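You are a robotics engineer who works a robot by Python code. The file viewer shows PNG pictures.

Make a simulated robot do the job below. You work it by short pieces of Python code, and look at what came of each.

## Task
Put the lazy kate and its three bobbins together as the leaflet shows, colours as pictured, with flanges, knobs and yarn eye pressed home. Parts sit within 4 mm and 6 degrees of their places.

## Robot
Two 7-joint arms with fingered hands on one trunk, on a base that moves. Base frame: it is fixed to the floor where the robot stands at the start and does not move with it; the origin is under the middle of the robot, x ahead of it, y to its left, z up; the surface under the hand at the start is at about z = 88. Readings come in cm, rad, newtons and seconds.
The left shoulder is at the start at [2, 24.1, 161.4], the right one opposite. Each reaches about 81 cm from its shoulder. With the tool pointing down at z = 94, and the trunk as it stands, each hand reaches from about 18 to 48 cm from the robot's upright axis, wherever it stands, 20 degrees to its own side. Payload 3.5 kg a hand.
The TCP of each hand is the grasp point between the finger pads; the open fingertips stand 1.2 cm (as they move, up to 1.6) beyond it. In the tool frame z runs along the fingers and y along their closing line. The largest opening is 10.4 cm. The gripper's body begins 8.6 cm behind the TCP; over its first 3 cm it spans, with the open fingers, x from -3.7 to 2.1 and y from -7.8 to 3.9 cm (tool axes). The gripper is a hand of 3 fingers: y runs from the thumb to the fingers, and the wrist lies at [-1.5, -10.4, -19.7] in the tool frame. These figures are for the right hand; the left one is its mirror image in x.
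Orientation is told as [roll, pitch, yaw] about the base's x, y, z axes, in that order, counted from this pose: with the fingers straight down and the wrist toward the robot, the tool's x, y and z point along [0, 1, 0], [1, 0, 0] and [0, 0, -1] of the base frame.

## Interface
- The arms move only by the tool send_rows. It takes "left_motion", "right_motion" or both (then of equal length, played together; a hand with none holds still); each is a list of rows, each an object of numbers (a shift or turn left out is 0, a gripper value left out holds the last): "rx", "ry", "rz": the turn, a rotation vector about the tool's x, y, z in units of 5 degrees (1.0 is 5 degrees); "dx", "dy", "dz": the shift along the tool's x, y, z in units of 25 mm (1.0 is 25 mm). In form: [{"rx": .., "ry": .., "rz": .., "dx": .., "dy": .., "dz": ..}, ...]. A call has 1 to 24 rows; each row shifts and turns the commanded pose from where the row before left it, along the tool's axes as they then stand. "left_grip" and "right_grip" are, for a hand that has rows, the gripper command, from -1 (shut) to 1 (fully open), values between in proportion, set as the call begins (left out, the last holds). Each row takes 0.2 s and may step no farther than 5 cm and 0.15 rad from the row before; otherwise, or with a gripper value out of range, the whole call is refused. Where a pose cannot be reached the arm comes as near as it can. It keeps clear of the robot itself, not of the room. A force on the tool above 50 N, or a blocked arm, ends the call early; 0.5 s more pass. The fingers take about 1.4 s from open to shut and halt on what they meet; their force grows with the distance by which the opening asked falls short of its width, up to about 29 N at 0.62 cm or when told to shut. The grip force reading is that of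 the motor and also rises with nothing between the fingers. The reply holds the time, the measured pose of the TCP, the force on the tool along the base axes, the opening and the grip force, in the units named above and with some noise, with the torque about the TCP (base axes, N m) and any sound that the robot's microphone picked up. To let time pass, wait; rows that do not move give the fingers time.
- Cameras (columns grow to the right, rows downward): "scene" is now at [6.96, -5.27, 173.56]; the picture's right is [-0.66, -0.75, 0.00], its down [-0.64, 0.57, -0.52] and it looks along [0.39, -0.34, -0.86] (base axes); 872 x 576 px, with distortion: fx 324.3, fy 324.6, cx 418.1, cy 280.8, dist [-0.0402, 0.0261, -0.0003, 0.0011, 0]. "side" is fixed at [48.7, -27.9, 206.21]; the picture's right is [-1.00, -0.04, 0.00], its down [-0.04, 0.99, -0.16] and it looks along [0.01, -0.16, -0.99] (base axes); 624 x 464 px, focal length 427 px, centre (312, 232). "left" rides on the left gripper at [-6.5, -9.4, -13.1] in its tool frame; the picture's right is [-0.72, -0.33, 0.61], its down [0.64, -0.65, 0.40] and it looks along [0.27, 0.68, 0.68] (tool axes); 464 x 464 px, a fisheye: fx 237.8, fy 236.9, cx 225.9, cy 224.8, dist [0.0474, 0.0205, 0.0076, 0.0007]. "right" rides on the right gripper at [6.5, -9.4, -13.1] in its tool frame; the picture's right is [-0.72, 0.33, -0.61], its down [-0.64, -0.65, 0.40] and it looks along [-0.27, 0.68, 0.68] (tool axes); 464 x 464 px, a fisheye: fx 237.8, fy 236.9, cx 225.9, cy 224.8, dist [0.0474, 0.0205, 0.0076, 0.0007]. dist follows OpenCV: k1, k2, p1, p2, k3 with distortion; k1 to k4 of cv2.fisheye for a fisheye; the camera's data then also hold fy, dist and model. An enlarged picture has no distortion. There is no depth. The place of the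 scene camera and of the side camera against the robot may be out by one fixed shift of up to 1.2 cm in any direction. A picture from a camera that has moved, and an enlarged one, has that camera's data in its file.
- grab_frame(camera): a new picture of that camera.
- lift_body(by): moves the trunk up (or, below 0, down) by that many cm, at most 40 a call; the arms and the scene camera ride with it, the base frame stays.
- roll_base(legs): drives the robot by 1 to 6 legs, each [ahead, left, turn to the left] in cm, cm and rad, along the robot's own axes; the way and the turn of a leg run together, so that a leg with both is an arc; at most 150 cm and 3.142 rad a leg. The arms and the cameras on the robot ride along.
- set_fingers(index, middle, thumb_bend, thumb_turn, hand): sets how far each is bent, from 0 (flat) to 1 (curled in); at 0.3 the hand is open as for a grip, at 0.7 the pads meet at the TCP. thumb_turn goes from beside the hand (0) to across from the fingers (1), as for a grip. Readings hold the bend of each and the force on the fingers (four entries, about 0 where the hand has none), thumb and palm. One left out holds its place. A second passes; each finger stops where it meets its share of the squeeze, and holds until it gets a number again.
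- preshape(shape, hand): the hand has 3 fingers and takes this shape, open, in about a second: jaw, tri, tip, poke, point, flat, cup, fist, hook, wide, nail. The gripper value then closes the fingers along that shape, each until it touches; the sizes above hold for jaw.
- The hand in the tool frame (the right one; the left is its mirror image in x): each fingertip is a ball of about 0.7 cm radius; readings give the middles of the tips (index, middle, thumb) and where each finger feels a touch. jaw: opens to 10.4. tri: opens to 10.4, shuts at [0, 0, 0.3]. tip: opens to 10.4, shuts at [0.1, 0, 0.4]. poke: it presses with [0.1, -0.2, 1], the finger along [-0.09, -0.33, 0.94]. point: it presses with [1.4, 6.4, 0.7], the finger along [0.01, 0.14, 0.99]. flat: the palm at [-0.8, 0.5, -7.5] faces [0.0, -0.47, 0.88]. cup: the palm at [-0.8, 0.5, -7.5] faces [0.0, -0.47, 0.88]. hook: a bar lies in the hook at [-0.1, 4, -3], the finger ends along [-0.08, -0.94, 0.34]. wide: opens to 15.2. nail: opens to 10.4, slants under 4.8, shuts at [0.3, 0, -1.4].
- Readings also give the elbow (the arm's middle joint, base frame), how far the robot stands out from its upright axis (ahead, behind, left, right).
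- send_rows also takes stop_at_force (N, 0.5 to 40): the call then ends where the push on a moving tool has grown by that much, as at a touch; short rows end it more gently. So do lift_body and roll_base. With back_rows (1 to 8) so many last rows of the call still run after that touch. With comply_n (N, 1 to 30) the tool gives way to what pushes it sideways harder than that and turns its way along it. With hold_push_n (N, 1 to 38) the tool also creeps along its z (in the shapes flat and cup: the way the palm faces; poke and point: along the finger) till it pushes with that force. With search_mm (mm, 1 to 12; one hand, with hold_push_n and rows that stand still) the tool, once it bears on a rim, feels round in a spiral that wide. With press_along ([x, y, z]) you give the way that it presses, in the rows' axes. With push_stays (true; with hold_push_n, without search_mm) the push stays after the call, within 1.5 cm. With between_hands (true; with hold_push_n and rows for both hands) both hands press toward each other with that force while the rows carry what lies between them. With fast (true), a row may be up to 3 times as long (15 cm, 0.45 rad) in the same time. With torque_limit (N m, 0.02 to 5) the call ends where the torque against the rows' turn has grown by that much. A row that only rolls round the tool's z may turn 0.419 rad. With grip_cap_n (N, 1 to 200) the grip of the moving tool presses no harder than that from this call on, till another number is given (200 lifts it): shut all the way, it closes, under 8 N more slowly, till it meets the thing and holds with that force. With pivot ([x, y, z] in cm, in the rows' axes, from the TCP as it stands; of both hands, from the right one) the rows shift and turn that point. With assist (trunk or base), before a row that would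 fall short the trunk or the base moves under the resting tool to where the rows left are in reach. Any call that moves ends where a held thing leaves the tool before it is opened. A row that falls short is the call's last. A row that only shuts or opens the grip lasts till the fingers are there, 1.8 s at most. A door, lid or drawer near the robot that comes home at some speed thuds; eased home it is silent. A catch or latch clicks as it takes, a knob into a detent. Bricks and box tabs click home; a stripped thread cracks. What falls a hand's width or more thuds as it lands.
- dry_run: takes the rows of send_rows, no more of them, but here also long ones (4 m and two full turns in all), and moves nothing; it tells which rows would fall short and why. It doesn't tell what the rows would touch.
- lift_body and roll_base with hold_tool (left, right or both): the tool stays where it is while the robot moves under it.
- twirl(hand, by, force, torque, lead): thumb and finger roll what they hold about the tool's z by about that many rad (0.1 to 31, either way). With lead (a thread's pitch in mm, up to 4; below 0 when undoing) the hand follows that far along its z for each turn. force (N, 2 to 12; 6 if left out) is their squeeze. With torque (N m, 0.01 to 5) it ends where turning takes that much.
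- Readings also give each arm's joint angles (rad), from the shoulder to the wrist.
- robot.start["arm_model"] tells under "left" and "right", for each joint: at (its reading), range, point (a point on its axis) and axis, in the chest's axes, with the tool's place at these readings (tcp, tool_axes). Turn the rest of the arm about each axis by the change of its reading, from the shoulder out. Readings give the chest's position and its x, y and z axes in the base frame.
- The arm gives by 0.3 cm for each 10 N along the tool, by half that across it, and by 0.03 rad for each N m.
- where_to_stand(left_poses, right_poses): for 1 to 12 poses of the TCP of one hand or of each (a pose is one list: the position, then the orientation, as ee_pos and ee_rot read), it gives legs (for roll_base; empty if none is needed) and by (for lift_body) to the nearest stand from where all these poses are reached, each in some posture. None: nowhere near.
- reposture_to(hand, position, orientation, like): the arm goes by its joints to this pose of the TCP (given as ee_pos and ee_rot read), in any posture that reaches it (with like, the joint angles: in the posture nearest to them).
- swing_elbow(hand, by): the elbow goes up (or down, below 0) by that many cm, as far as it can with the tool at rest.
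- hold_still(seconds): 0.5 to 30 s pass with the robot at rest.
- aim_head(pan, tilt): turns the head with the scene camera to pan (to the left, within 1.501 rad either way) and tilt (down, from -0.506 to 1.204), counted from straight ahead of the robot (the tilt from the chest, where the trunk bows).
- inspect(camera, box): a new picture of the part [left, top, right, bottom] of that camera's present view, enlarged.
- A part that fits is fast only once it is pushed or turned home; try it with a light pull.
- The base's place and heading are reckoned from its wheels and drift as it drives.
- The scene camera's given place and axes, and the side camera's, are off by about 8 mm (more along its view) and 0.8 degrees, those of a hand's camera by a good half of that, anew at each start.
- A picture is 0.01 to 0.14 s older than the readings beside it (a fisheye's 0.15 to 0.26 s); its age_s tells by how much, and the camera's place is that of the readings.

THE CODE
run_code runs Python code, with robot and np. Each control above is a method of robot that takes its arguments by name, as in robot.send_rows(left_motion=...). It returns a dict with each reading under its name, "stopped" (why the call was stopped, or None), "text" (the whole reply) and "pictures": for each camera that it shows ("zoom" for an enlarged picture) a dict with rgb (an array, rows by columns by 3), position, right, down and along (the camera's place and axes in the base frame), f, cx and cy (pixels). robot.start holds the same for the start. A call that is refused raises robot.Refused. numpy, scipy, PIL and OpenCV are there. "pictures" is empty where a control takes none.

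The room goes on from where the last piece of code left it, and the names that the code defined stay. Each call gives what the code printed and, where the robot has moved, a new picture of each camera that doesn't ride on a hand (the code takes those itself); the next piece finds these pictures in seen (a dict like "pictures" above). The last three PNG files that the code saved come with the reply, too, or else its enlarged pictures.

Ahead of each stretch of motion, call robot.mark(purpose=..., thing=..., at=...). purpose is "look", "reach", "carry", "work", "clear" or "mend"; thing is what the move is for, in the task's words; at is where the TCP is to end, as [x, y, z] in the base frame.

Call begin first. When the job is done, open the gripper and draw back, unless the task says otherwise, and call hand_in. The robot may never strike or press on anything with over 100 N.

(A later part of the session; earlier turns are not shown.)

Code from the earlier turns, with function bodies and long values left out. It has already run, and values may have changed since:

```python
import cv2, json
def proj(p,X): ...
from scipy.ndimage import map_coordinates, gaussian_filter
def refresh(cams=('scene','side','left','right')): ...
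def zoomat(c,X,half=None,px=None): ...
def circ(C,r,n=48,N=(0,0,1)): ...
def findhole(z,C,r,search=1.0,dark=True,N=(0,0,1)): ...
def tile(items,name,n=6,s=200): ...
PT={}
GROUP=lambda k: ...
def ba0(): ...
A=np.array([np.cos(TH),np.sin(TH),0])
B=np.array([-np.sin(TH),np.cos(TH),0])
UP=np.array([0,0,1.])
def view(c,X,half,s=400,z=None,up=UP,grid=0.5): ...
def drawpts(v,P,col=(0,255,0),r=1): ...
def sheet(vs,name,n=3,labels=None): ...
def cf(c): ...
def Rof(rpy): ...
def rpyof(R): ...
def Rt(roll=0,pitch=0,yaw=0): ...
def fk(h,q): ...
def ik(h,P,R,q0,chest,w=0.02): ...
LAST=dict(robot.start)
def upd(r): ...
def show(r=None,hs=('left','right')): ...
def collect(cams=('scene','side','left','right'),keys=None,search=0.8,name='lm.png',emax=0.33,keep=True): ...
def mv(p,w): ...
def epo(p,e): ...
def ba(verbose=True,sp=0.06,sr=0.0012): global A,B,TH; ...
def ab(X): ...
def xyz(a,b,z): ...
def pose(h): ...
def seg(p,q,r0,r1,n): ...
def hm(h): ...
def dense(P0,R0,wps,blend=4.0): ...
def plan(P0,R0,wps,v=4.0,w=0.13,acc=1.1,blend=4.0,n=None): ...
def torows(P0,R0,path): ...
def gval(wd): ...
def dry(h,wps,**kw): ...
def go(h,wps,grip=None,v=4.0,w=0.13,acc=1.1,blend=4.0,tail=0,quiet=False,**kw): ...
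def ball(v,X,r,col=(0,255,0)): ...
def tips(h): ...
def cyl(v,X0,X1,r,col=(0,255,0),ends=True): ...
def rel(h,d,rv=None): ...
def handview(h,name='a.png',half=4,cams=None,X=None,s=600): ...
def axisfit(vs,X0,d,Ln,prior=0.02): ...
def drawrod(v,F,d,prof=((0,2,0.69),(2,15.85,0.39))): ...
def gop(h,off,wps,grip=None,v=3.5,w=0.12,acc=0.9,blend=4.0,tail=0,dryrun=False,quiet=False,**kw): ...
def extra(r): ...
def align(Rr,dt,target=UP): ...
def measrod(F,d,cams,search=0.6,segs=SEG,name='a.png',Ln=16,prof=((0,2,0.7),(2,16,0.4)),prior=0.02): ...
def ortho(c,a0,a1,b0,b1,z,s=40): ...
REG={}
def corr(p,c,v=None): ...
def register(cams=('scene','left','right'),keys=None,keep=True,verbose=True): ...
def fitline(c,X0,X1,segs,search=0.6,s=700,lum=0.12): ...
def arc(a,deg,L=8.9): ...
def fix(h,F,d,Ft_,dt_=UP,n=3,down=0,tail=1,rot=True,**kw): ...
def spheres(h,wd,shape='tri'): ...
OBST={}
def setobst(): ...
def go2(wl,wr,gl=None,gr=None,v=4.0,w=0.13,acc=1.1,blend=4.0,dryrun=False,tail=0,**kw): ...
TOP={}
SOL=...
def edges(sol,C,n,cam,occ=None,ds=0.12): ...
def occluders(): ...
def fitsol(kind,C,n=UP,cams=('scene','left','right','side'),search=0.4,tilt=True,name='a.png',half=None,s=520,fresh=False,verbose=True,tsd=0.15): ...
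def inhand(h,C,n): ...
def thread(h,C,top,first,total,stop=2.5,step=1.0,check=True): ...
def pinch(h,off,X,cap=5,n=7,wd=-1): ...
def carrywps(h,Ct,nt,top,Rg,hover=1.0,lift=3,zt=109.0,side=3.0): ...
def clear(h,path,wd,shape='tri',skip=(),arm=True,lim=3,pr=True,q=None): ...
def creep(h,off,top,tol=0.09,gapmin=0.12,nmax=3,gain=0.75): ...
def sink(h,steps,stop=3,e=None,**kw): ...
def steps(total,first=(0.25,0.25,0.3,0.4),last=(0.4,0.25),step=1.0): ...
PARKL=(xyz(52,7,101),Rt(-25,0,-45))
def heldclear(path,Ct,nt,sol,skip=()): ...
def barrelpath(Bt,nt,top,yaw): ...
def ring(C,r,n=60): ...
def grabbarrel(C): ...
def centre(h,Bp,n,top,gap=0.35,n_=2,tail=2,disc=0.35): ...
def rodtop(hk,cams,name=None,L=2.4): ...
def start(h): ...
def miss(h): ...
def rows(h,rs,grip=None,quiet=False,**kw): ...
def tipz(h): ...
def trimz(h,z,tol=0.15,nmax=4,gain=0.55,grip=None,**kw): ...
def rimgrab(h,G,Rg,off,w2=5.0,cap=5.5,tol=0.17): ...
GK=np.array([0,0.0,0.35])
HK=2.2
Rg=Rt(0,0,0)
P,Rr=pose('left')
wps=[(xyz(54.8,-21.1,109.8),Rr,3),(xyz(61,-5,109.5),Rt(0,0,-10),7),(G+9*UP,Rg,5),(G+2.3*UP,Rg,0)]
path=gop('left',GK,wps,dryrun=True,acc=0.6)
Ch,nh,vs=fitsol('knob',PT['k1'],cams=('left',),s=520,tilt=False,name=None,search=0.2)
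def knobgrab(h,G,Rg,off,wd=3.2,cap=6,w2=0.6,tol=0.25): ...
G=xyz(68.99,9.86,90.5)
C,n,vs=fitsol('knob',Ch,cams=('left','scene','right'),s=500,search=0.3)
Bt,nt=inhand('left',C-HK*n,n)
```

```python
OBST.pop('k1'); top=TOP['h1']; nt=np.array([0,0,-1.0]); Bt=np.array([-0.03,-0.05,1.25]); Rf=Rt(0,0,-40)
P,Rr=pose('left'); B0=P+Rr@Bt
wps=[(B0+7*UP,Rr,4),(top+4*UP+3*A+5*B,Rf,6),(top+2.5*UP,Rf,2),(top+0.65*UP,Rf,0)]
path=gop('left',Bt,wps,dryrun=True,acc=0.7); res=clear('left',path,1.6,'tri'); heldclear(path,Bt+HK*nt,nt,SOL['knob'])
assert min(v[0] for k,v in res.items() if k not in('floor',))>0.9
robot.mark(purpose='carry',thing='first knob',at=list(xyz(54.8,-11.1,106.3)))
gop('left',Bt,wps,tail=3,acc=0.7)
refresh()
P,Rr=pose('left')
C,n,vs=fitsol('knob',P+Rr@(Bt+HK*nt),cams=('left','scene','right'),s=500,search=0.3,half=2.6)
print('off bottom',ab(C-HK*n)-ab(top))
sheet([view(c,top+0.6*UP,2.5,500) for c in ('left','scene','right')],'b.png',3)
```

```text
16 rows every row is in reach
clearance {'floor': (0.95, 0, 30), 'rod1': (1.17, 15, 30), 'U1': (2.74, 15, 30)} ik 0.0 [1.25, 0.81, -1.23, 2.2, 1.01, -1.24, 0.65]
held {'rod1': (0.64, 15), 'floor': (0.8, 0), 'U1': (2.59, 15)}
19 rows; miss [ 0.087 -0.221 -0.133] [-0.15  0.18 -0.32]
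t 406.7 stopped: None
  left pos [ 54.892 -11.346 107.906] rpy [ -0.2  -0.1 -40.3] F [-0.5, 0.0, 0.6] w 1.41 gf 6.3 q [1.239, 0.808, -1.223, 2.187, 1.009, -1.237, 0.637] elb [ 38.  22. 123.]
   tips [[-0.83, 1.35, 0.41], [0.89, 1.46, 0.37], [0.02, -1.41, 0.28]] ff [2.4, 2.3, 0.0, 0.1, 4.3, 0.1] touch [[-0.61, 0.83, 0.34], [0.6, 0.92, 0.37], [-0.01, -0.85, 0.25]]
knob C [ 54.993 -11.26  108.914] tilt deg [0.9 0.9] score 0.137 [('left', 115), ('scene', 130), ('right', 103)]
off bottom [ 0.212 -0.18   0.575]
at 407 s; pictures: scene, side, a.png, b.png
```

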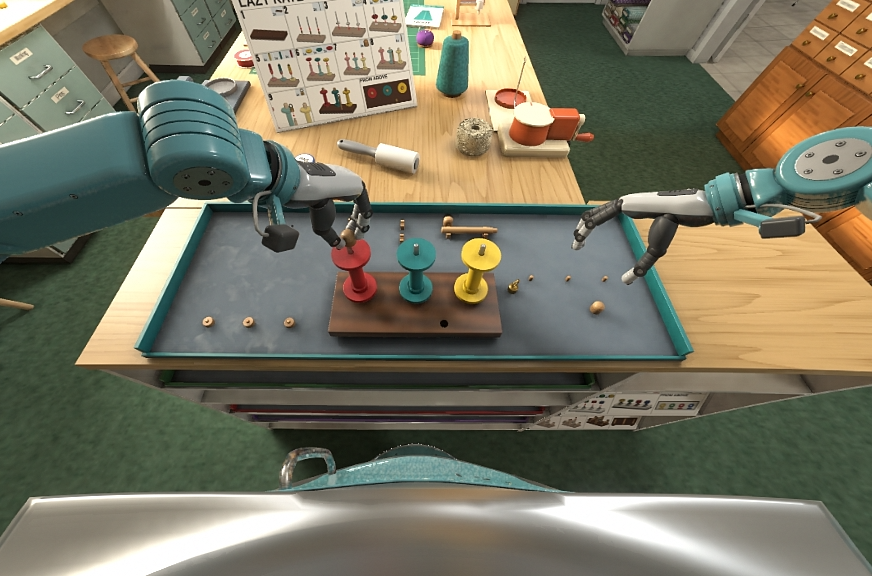

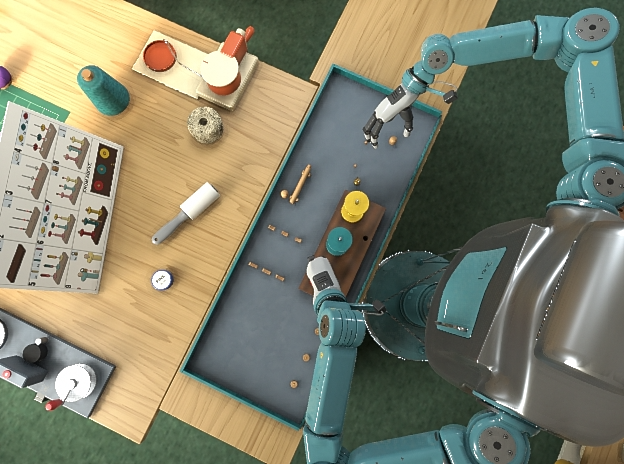

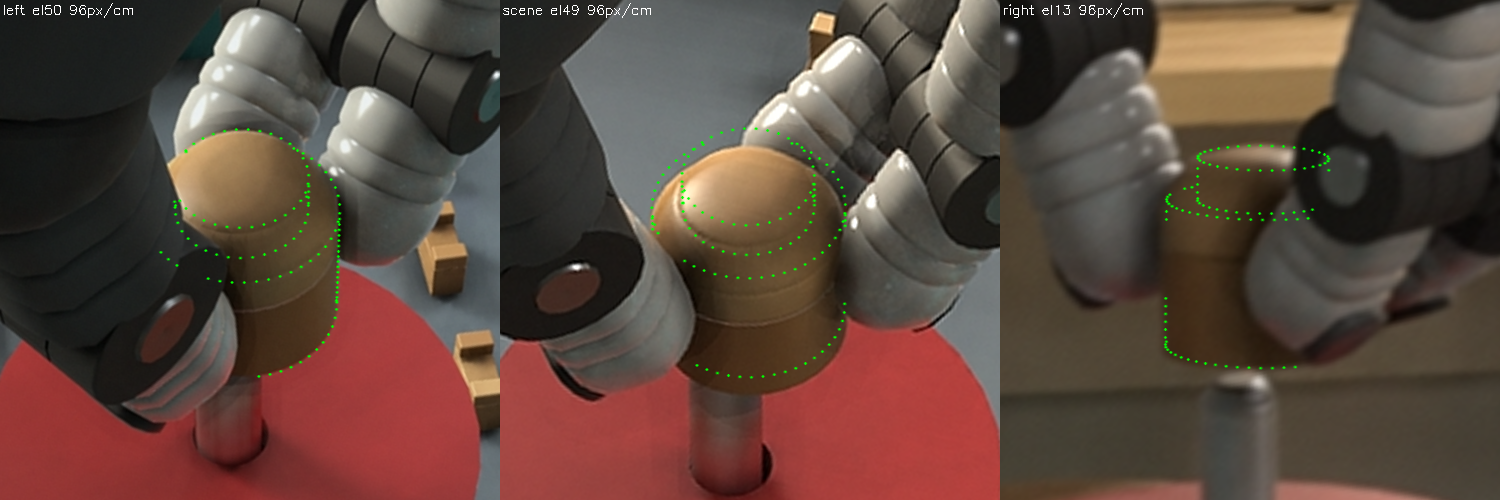

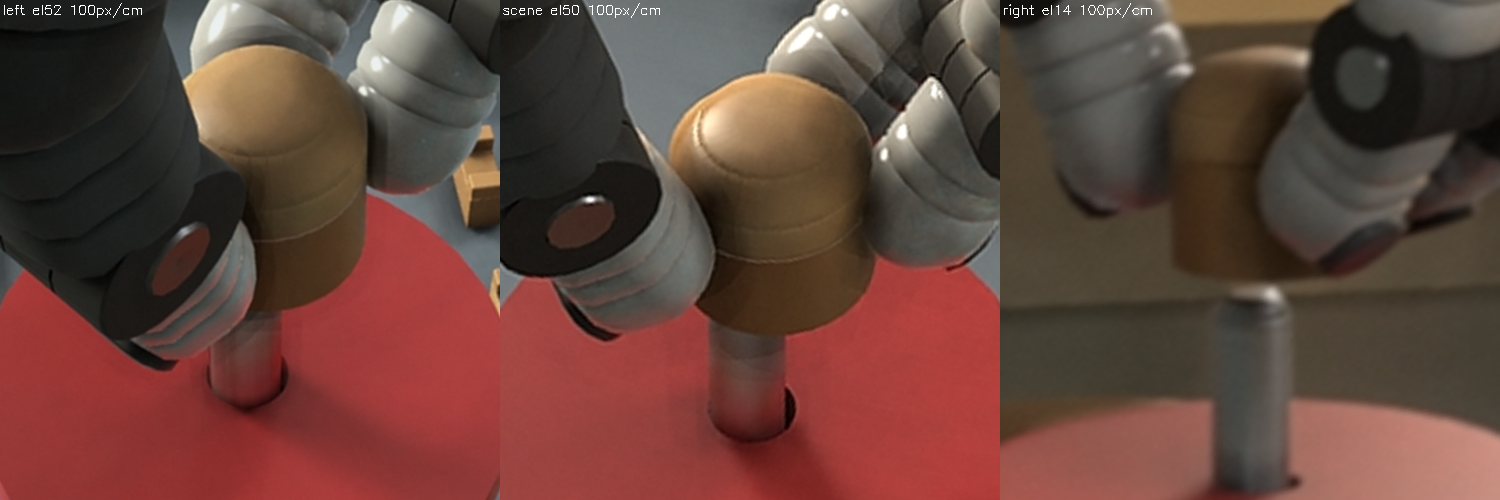

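```python
P,Rr=pose('left'); Bt=Rr.T@(top+0.15*A-0.21*B+0.38*UP-P)
def nudge(h,off,top,gain=0.8,dz=0.0):
    P,Rr=pose(h); e=top-(P+Rr@off); e[2]=0
    rows(h,[rel(h,gain*e-dz*UP),{},{}],quiet=True,stop_at_force=2)
    P,Rr=pose(h); e=top-(P+Rr@off); g=-e[2]; e[2]=0; print('lateral',(e@np.c_[A,B]).round(3),'gap',round(g,2)); return e,g
e,gap=nudge('left',Bt,top)
refresh(('left','scene','right'))
sheet([view(c,top+0.6*UP,2.5,500) for c in ('left','scene','right')],'b.png',3)
```

```text
lateral [-0.109  0.009] gap 0.34
at 408 s; pictures: scene, side, b.png
```

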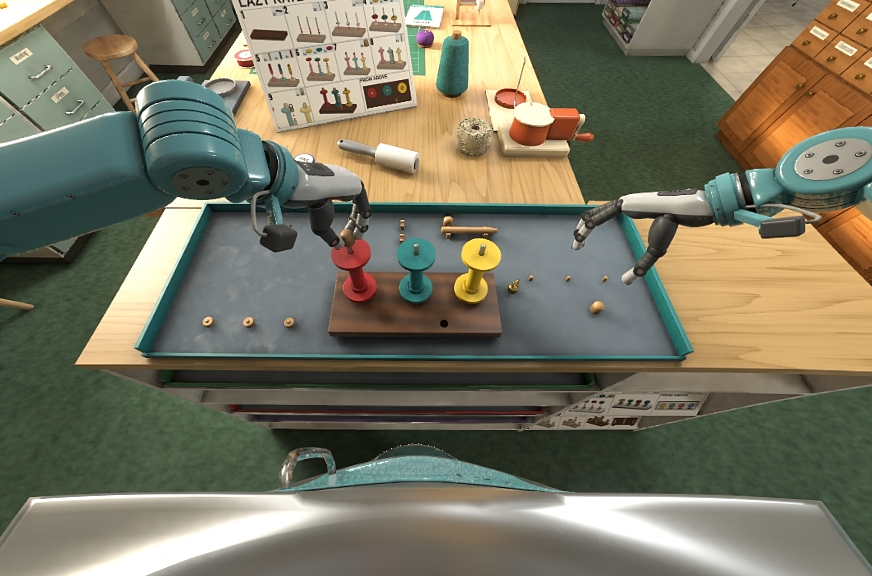

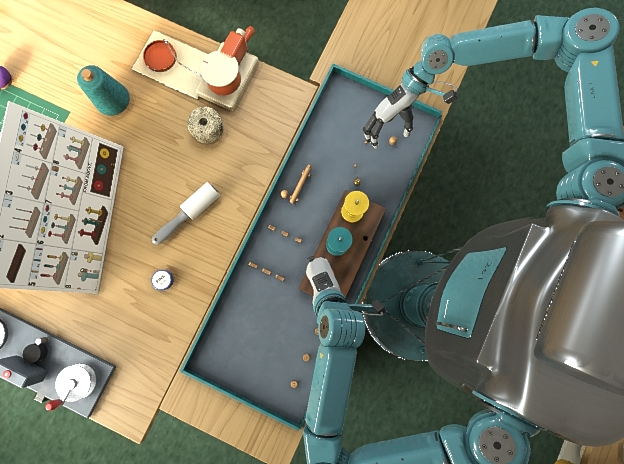

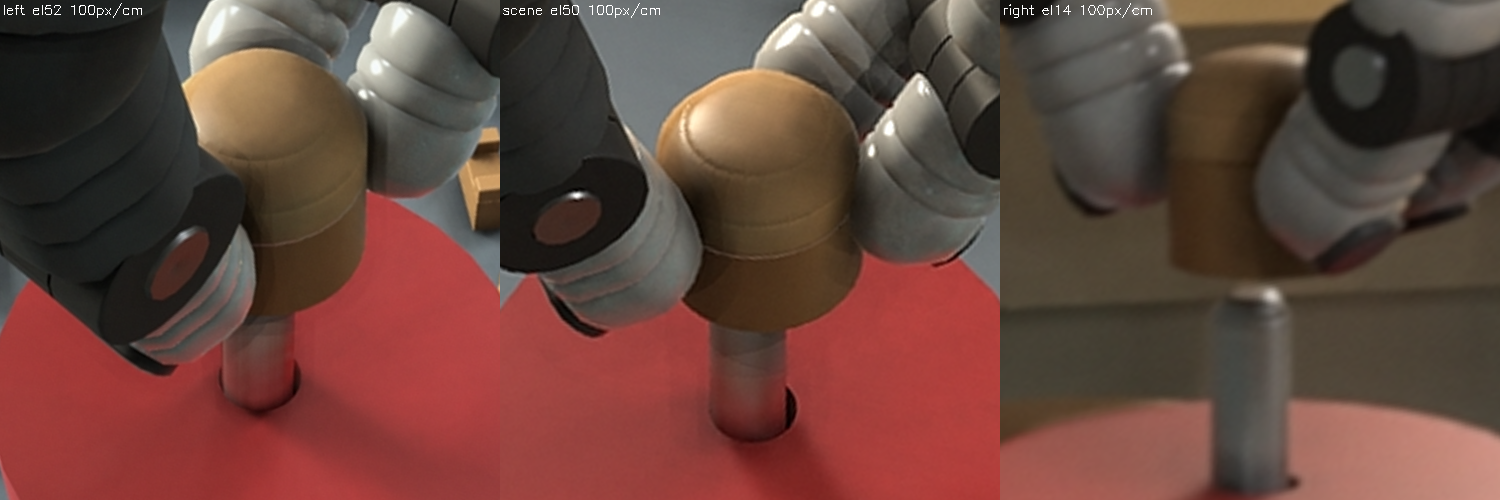

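```python
r=sink('left',[0.05,0.15,0.2,0.2,0.25,0.25,0.25,0.25,0.2,0.2,0.2],e=2*(-0.13*A+0.07*B),stop=4)
refresh(('left','scene','right'))
sheet([view(c,top+0.0*UP,2.5,500) for c in ('left','scene','right')],'b.png',3)
P,Rr=pose('left'); print('bottom',ab(P+Rr@Bt))
```

```text
>> heard: snap
t 410.0 stopped: None
  left pos [ 54.729 -11.014 105.926] rpy [ -0.2  -0.1 -40.3] F [0.7, -0.5, 3.0] w 1.32 gf 6.2 q [1.19, 0.82, -1.243, 2.185, 0.955, -1.201, 0.634] elb [ 37.  23. 122.]
   tips [[-0.83, 1.35, 0.41], [0.89, 1.34, 0.31], [0.11, -1.41, 0.28]] ff [2.7, 2.0, 0.1, 0.1, 4.0, 0.0] tq [-0.04, -0.01, 0.01]
bottom [ 54.736 -10.992 104.54 ]
at 410 s; pictures: scene, side, b.png
```

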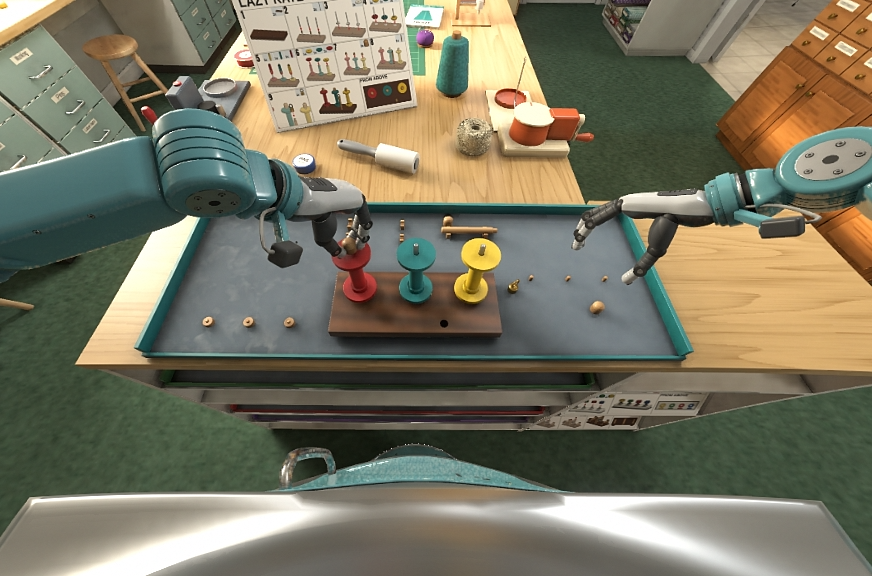

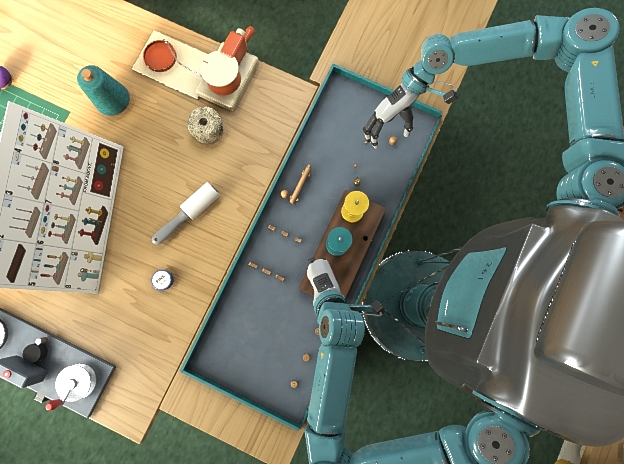

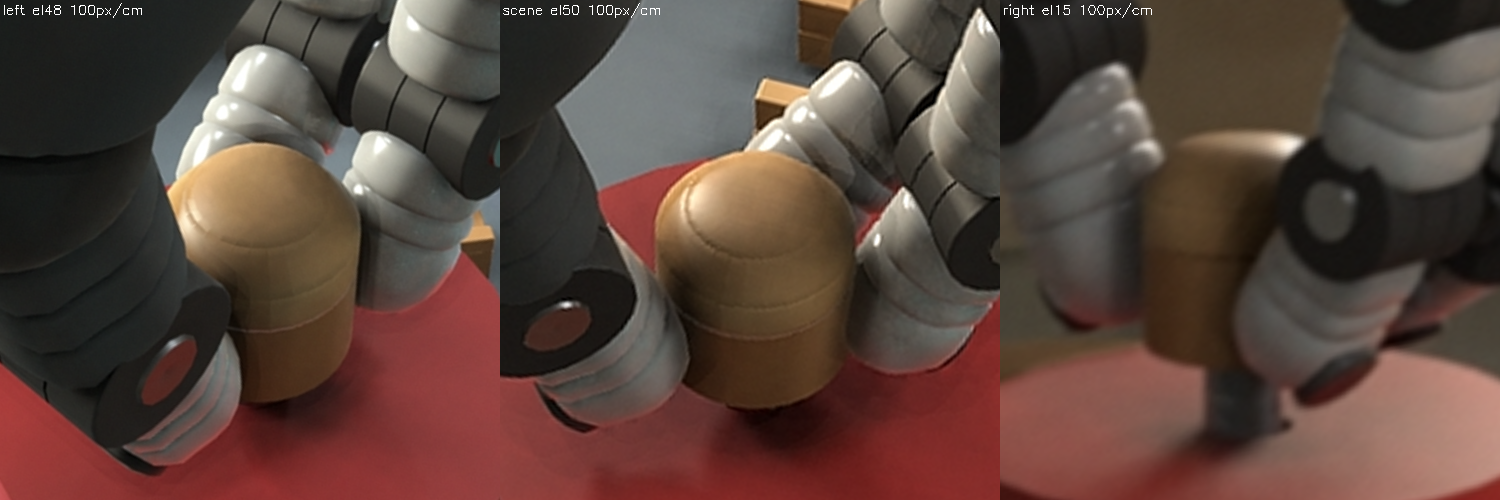

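```python
OBST['K1']=(54.77,-11.1,105,107.4,1.0)
robot.mark(purpose='clear',thing='first knob',at=list(PARKL[0]))
rows('left',[{},{}],grip=gval(3.6),quiet=True)
P,Rr=pose('left')
wl=[(P+4.8*UP,Rr,2.5),(xyz(53.5,-1,109.5),Rt(-12,0,-43),5),(*PARKL,0)]
G=xyz(*ab(PT['k3'])[:2],90.45); Rg=Rt(0,0,0)
wr=[(G+8*UP-Rg@GK,Rt(4,0,6),3),(G+2.3*UP-Rg@GK,Rg,0)]
paths=go2(wl,wr,dryrun=True,v=3.0,w=0.12,acc=0.6)
r1=clear('left',paths['left'],3.6,'tri'); r2=clear('right',paths['right']+[(G-Rg@GK,Rg)],3.3,'tri')
assert min(v[0] for v in r1.values())>0.4
robot.mark(purpose='reach',thing='second knob',at=list(G))
go2(wl,wr,gr=gval(3.3),v=3.0,w=0.12,acc=0.6,tail=2)
refresh()
C,n,vs=fitsol('knob',PT['k3'],cams=('scene','right','side'),s=400,tilt=False)
Ch,nh,vs=fitsol('knob',PT['k3'],cams=('right',),s=520,tilt=False,name=None,search=0.2)
C1,n1,vs=fitsol('knob',TOP['h1']+1.2*UP,cams=('scene','left','side'),s=400,name='b.png')
```

```text
14 every row is in reach
clearance {'K1': (0.65, 0, 14), 'U1': (0.88, 0, 30), 'rod1': (1.24, 0, 14), 'B1t': (2.14, 0, 14), 'B1': (2.73, 0, 14)} ik 0.0 [0.89, 1.28, -1.08, 1.77, 2.02, -0.94, -0.47]
clearance {'floor': (0.5, 14, 30), 'k3': (0.65, 14, 30)} ik 0.0 [1.28, 1.3, -1.92, 2.07, 0.34, -0.76, 1.42]
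left 14 rows; miss [ 0.133 -0.187 -0.114]
right 14 rows; miss [-0.031 -0.158  0.186]
t 414.8 stopped: None
  left pos [ 52.133   6.813 100.886] rpy [-24.8   0.4 -45.4] F [-0.2, 0.6, -0.1] w 3.56 gf 0.1 q [0.871, 1.271, -1.052, 1.765, 1.998, -0.956, -0.457] elb [ 26.  31. 124.]
  right pos [ 52.752 -55.64   93.286] rpy [0.1 0.3 0.1] F [-1.0, -0.3, -0.7] w 3.48 gf 0.0 q [1.337, 1.351, -1.909, 2.131, 0.429, -0.792, 1.335] elb [ 25. -74. 127.]
knob C [ 52.791 -55.475  91.465] tilt deg [0. 0.] score 0.185 [('scene', 175), ('right', 151), ('side', 178)]
knob C [ 52.679 -55.411  91.619] tilt deg [0. 0.] score 0.213 [('right', 151)]
knob C [ 54.768 -11.076 107.285] tilt deg [1.1 0.6] score 0.171 [('scene', 171), ('left', 165), ('side', 193)]
at 415 s; pictures: scene, side, a.png, b.png
```

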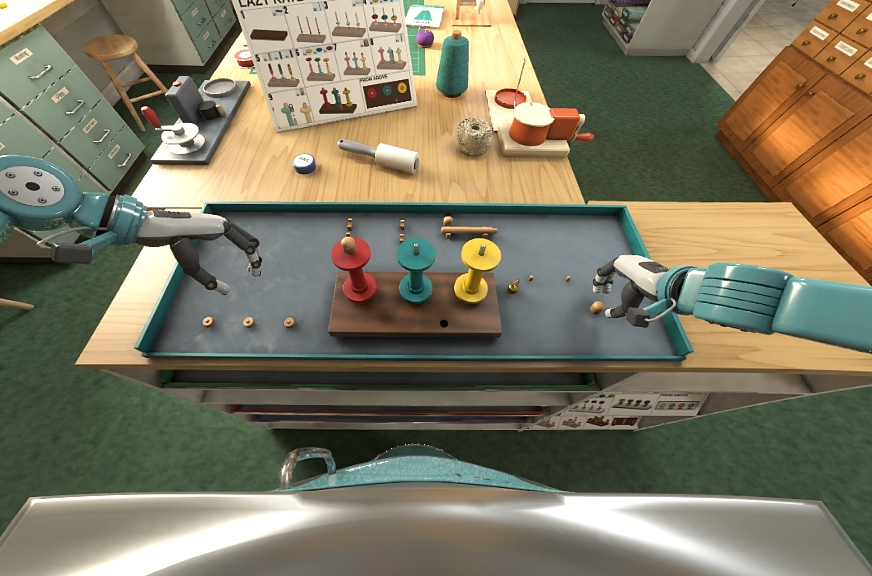

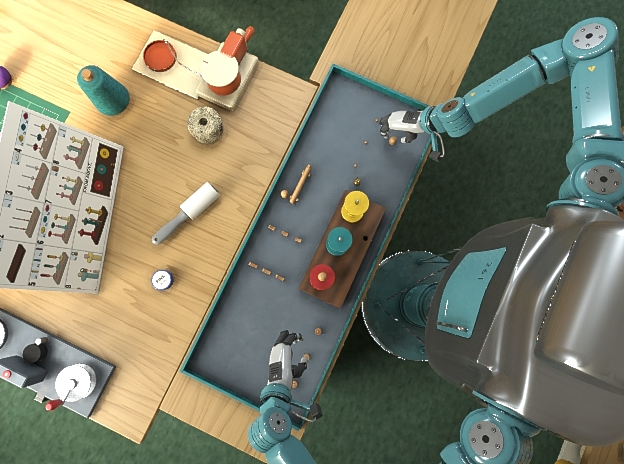

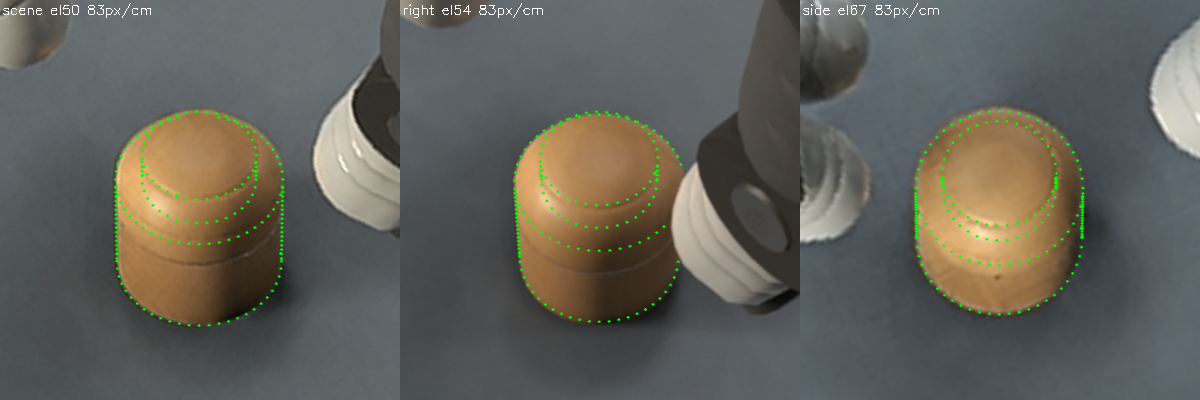

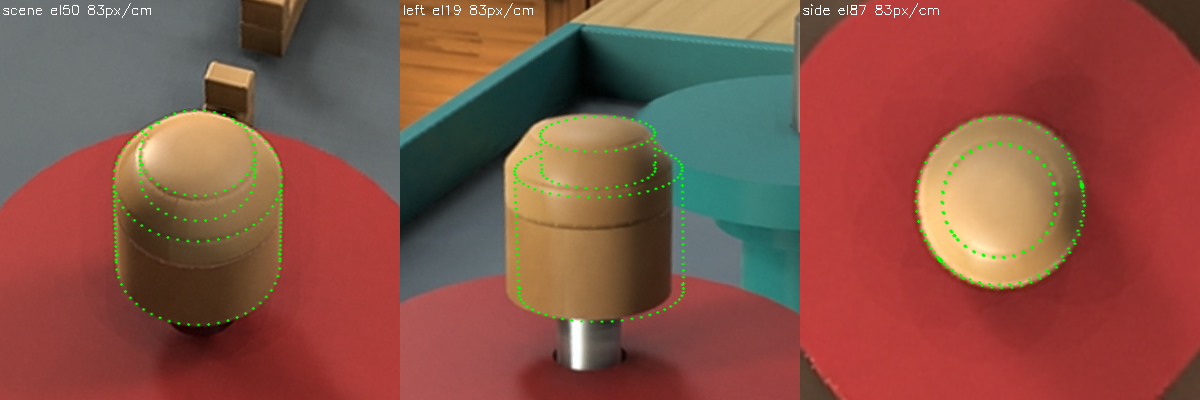

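```python
G=xyz(52.72,-55.44,90.5)
ok=knobgrab('right',G,Rg,GK)
refresh()
C,n,vs=fitsol('knob',Ch,cams=('right',),s=500,search=0.2,tilt=False)
print(inhand('right',C-HK*n,n))
OBST.pop('k3'); top=TOP['h3']; nt=np.array([0,0,-1.0]); Bt=np.array([0.0,-0.03,1.35]); Rf=Rt(0,0,25)
P,Rr=pose('right'); B0=P+Rr@Bt
wps=[(B0+9*UP,Rr,5),(top+4*UP-0.5*A-7*B,Rf,6),(top+2.5*UP,Rf,2),(top+0.7*UP,Rf,0)]
path=gop('right',Bt,wps,dryrun=True,acc=0.7); res=clear('right',path,1.6,'tri'); heldclear(path,Bt+HK*nt,nt,SOL['knob'])
```

```text
tips [ 52.783 -55.461  90.454] want [ 52.72 -55.44  90.5 ]
t 418.4 stopped: None
  right pos [ 52.857 -55.453  90.826] rpy [0.1 0.3 0.1] F [0.5, -0.9, 0.6] w 1.33 gf 6.5 q [1.271, 1.302, -1.909, 2.073, 0.344, -0.764, 1.407] elb [ 26. -74. 126.]
   tips [[0.93, 1.22, 0.37], [-0.86, 1.29, 0.32], [0.01, -1.52, 0.29]] ff [2.4, 3.6, 0.1, 0.1, 5.6, 0.1] tq [0.02, 0.04, 0.0]
[array([ 54.073, -54.52 ,  90.45 ]), array([ 54.147, -56.31 ,  90.498]), array([ 51.336, -55.447,  90.546])]
knob C [ 52.643 -55.446  91.705] tilt deg [0. 0.] score 0.207 [('right', 123)]
(array([ 0.007, -0.206,  1.323]), array([ 0.001, -0.006, -1.   ]))
16 rows every row is in reach
clearance {'floor': (0.85, 0, 30), 'rod3': (1.31, 15, 30), 'U3': (2.89, 15, 30)} ik 0.0 [1.65, 0.76, -1.69, 2.24, 0.92, -1.19, 1.19]
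held {'floor': (0.6, 0), 'rod3': (0.69, 15), 'U3': (2.64, 15)}
at 418 s; pictures: scene, side, a.png
```

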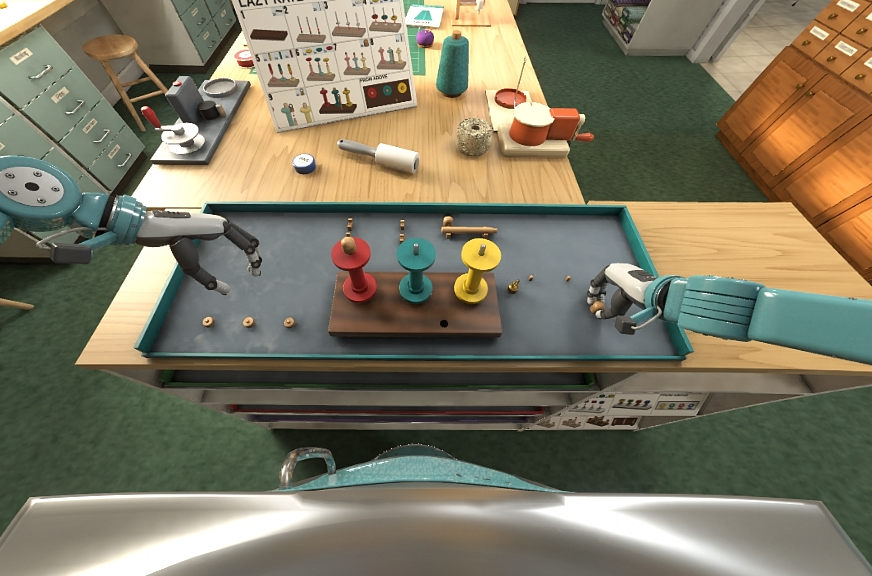

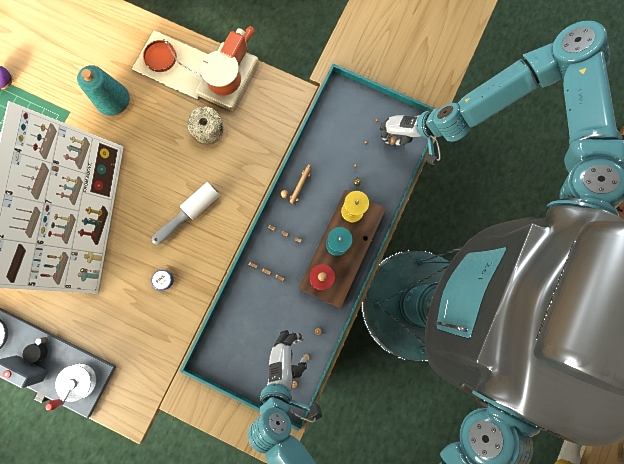

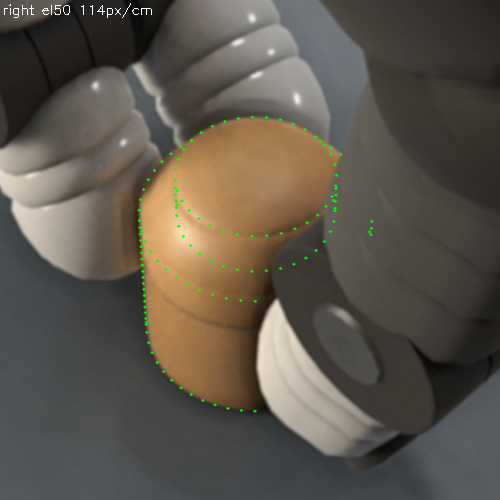

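```python
def pairoff(kind,Cp,n,H,T,cams,rr=0.39,z0=0.9,z1=1.7,name='b.png',search=0.25):
    """sideways offset of a held part's lower end from a standing pin, view by view"""
    M=[];d=[];vs=[]
    for c in cams:
        try: C,nn,v=fitsol(kind,Cp,n,cams=(c,),tilt=False,search=search,name=None,verbose=False,s=460)
        except Exception as e: print(c,'no fit'); continue
        v=view(c,T+0.3*UP,2.5,500); rt=v['right']
        lg=np.log(v['rgb'].astype(float)+30); g=np.linalg.norm(np.gradient(gaussian_filter(lg,(2,1.2,0)),axis=1),axis=2)
        u0=proj(v,T-z0*UP)[0]; u1=proj(v,T-z1*UP)[0]; pr=np.median(g[int(u0[1]):int(u1[1])+6],axis=0); x=np.arange(len(pr)); w=rr*v['scale']
        cs=u0[0]+np.arange(-0.3,0.3,0.005)*v['scale']; sc_=np.sqrt(np.interp(cs-w,x,pr))+np.sqrt(np.interp(cs+w,x,pr)); ur=cs[sc_.argmax()]
        ub=proj(v,C-H*n)[0]; dd=(ub[0]-ur)/v['scale']
        im=v['rgb']; 
        for s_ in(-1,1): cv2.line(im,(int(ur+s_*w),int(u0[1])),(int(ur+s_*w),int(u1[1])),(0,255,255),1)
        X,_=edges(SOL[kind],C,n,v['position'],occluders()); drawpts(v,X)
        M.append([rt@A,rt@B]); d.append(dd); vs.append(v); print(c,'right',np.round(M[-1],2),'off',round(dd,3),'gap',round(ab(C-H*n)[2]-ab(T)[2],2))
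    sheet(vs,name,len(vs)); s=np.linalg.lstsq(np.array(M),np.array(d),rcond=None)[0]; print('offset',s.round(3),'res',(np.array(M)@s-d).round(3)); return s[0]*A+s[1]*B
Bt=np.array([0.0,-0.12,1.35])
robot.mark(purpose='carry',thing='second knob',at=list(xyz(54.8,-31.1,106.3)))
gop('right',Bt,wps,tail=3,acc=0.7)
refresh(); P,Rr=pose('right')
dv=pairoff('knob',P+Rr@(Bt+HK*nt),UP,HK,top,('right','scene','left'))
```

```text
19 rows; miss [ 0.099 -0.082  0.087] [-0.    0.11 -0.29]
t 422.3 stopped: None
  right pos [ 54.956 -31.163 108.276] rpy [ 0.   0.1 24.7] F [-0.7, 0.0, -0.7] w 1.32 gf 5.6 q [1.731, 0.75, -1.74, 2.238, 0.956, -1.164, 1.215] elb [ 41. -64. 132.]
   tips [[0.93, 1.22, 0.37], [-0.86, 1.29, 0.32], [0.01, -1.52, 0.29]] ff [2.5, 3.7, 0.0, 0.0, 5.4, 0.1] touch [[0.49, 0.75, 0.41], [-0.6, 0.78, 0.45], [-0.07, -0.9, 0.38]]
right right [-0.17 -0.99] off -0.024 gap 0.74
scene no fit
left right [-0.98 -0.21] off -0.116 gap 0.89
offset [0.117 0.004] res [0. 0.]
at 422 s; pictures: scene, side, b.png
```

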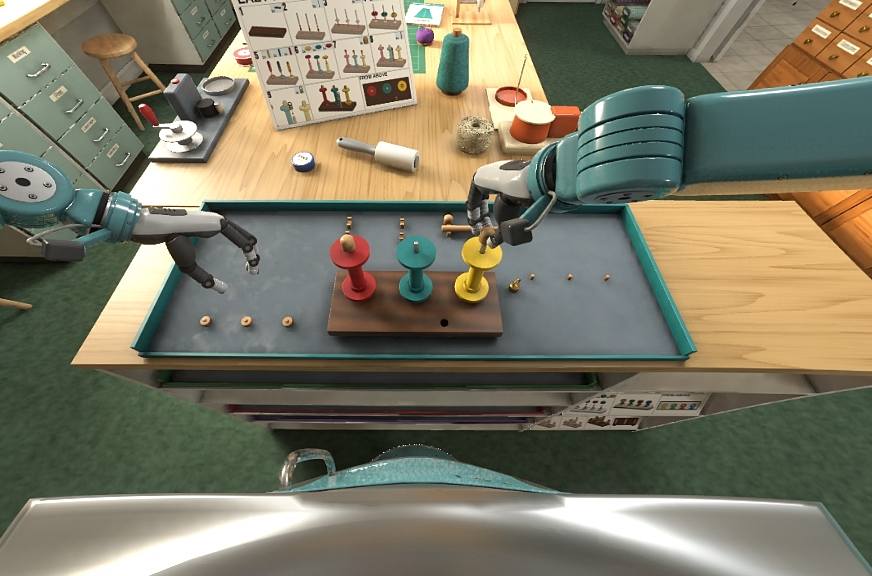

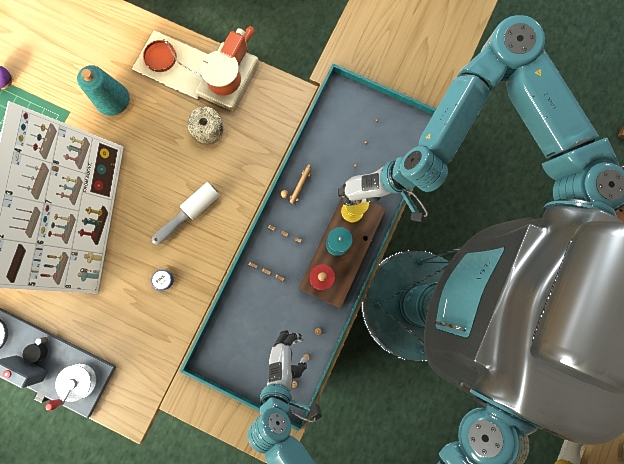

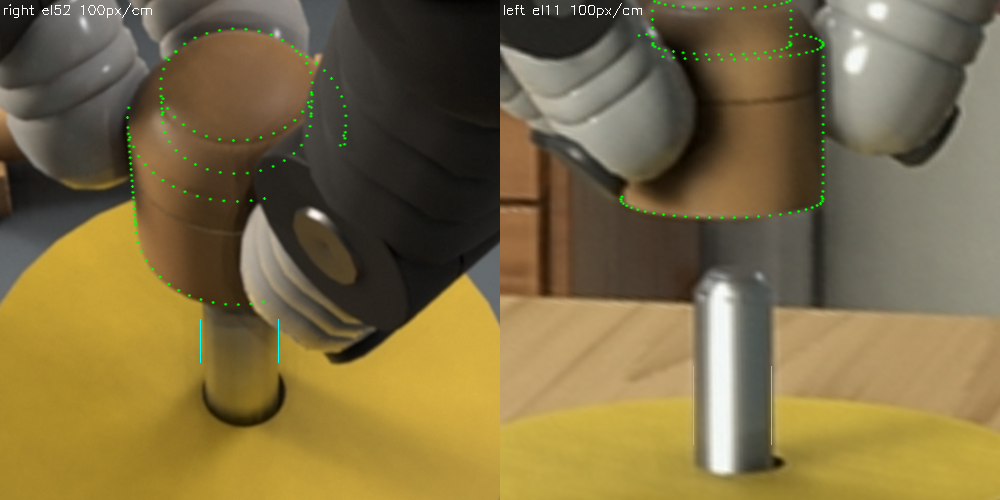

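```python
r=sink('right',[0.2,0.3,0.25,0.25,0.25,0.25,0.25,0.25,0.2,0.2,0.15],e=-2*0.8*dv,stop=4)
refresh(('left','scene','right'))
sheet([view(c,top+0.0*UP,2.5,500) for c in ('left','scene','right')],'b.png',3)
P,Rr=pose('right'); print('bottom',ab(P+Rr@Bt))
```

```text
>> heard: snap | stopped in row 11 (right hand): the force on the tool changed by as much as was asked; the commanded pose now lies on the row's line, as far along as the tool got
t 425.1 stopped: stopped in row 11 (right hand): the force on the tool changed by as much as was asked; the commanded pose now lies on the row's line, as far along as the tool got
  right pos [ 54.836 -31.062 106.066] rpy [ 0.   0.1 24.7] F [-0.2, -0.2, -1.3] w 1.29 gf 6.0 q [1.672, 0.744, -1.761, 2.231, 0.878, -1.152, 1.236] elb [ 41. -64. 130.]
   tips [[0.93, 1.22, 0.37], [-0.96, 1.16, 0.31], [0.01, -1.52, 0.29]] ff [2.9, 3.8, 0.0, 0.0, 4.9, 0.0] tq [0.01, 0.0, -0.03]
bottom [ 54.725 -31.113 104.717]
at 425 s; pictures: scene, side, b.png
```

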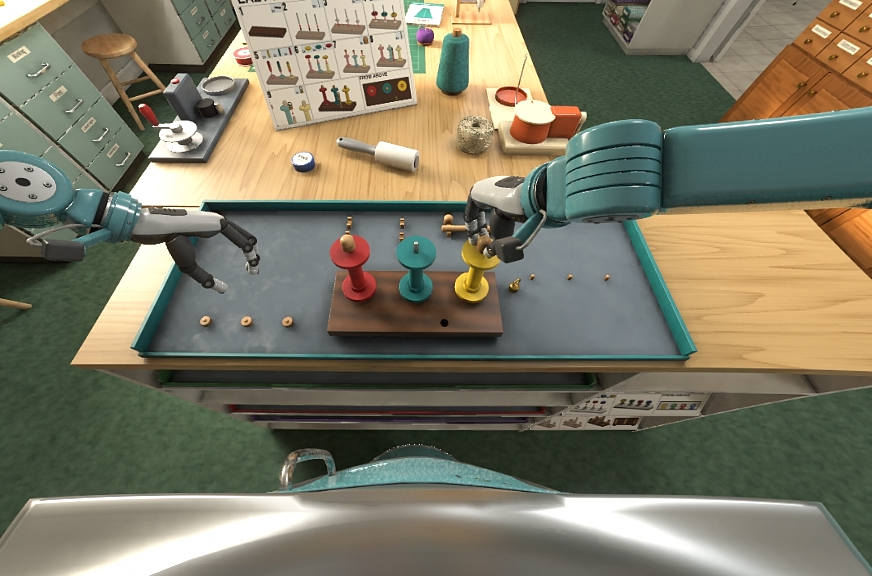

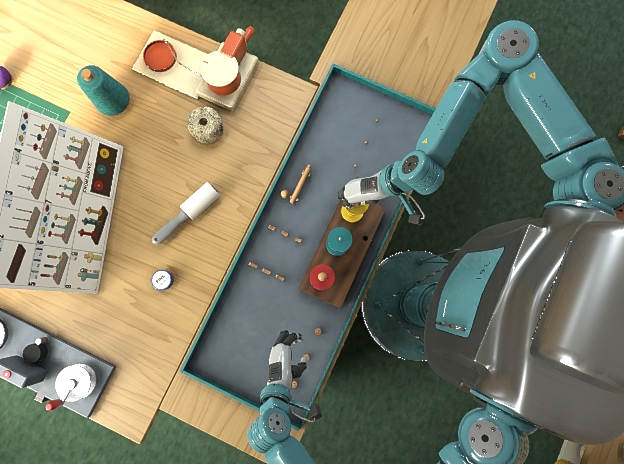

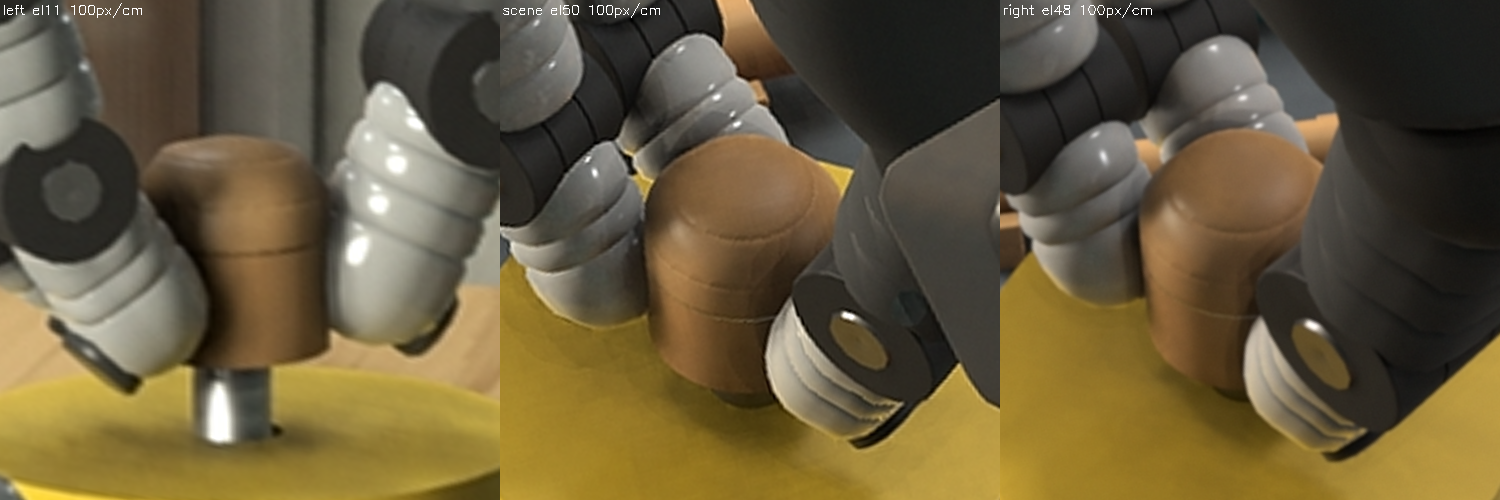

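```python
refresh(); REG.clear()
SOL['post']={'st':[(-1.0,0,0.5),(-12.2,-1.0,0.7)],'hole':0.0}
vs=[view(c,xyz(72,-32,90.5),8,800) for c in ('scene','side')]
sheet(vs,'b.png',2)
Cp,npost,vs=fitsol('post',xyz(71.05,-38.8,90.7),-B,cams=('scene','side','left'),s=700,search=0.4,half=7.2)
print(ab(Cp),ab(Cp-12.2*npost),npost@np.c_[A,B,UP])
print(LAST['chest position'],LAST['chest axes'])
```

```text
post C [ 71.008 -38.804  90.912] tilt deg [ -0.  -57.3] score 0.177 [('scene', 171), ('side', 357), ('left', 345)]
[ 71.008 -38.804  90.912] [ 71.014 -26.604  90.893] [-0.001 -1.     0.002]
[5.42, -25.98, 129.42] [[0.9176, -0.3917, -0.0674], [0.3925, 0.9197, 0.0], [0.062, -0.0264, 0.9977]]
at 425 s; pictures: b.png
```

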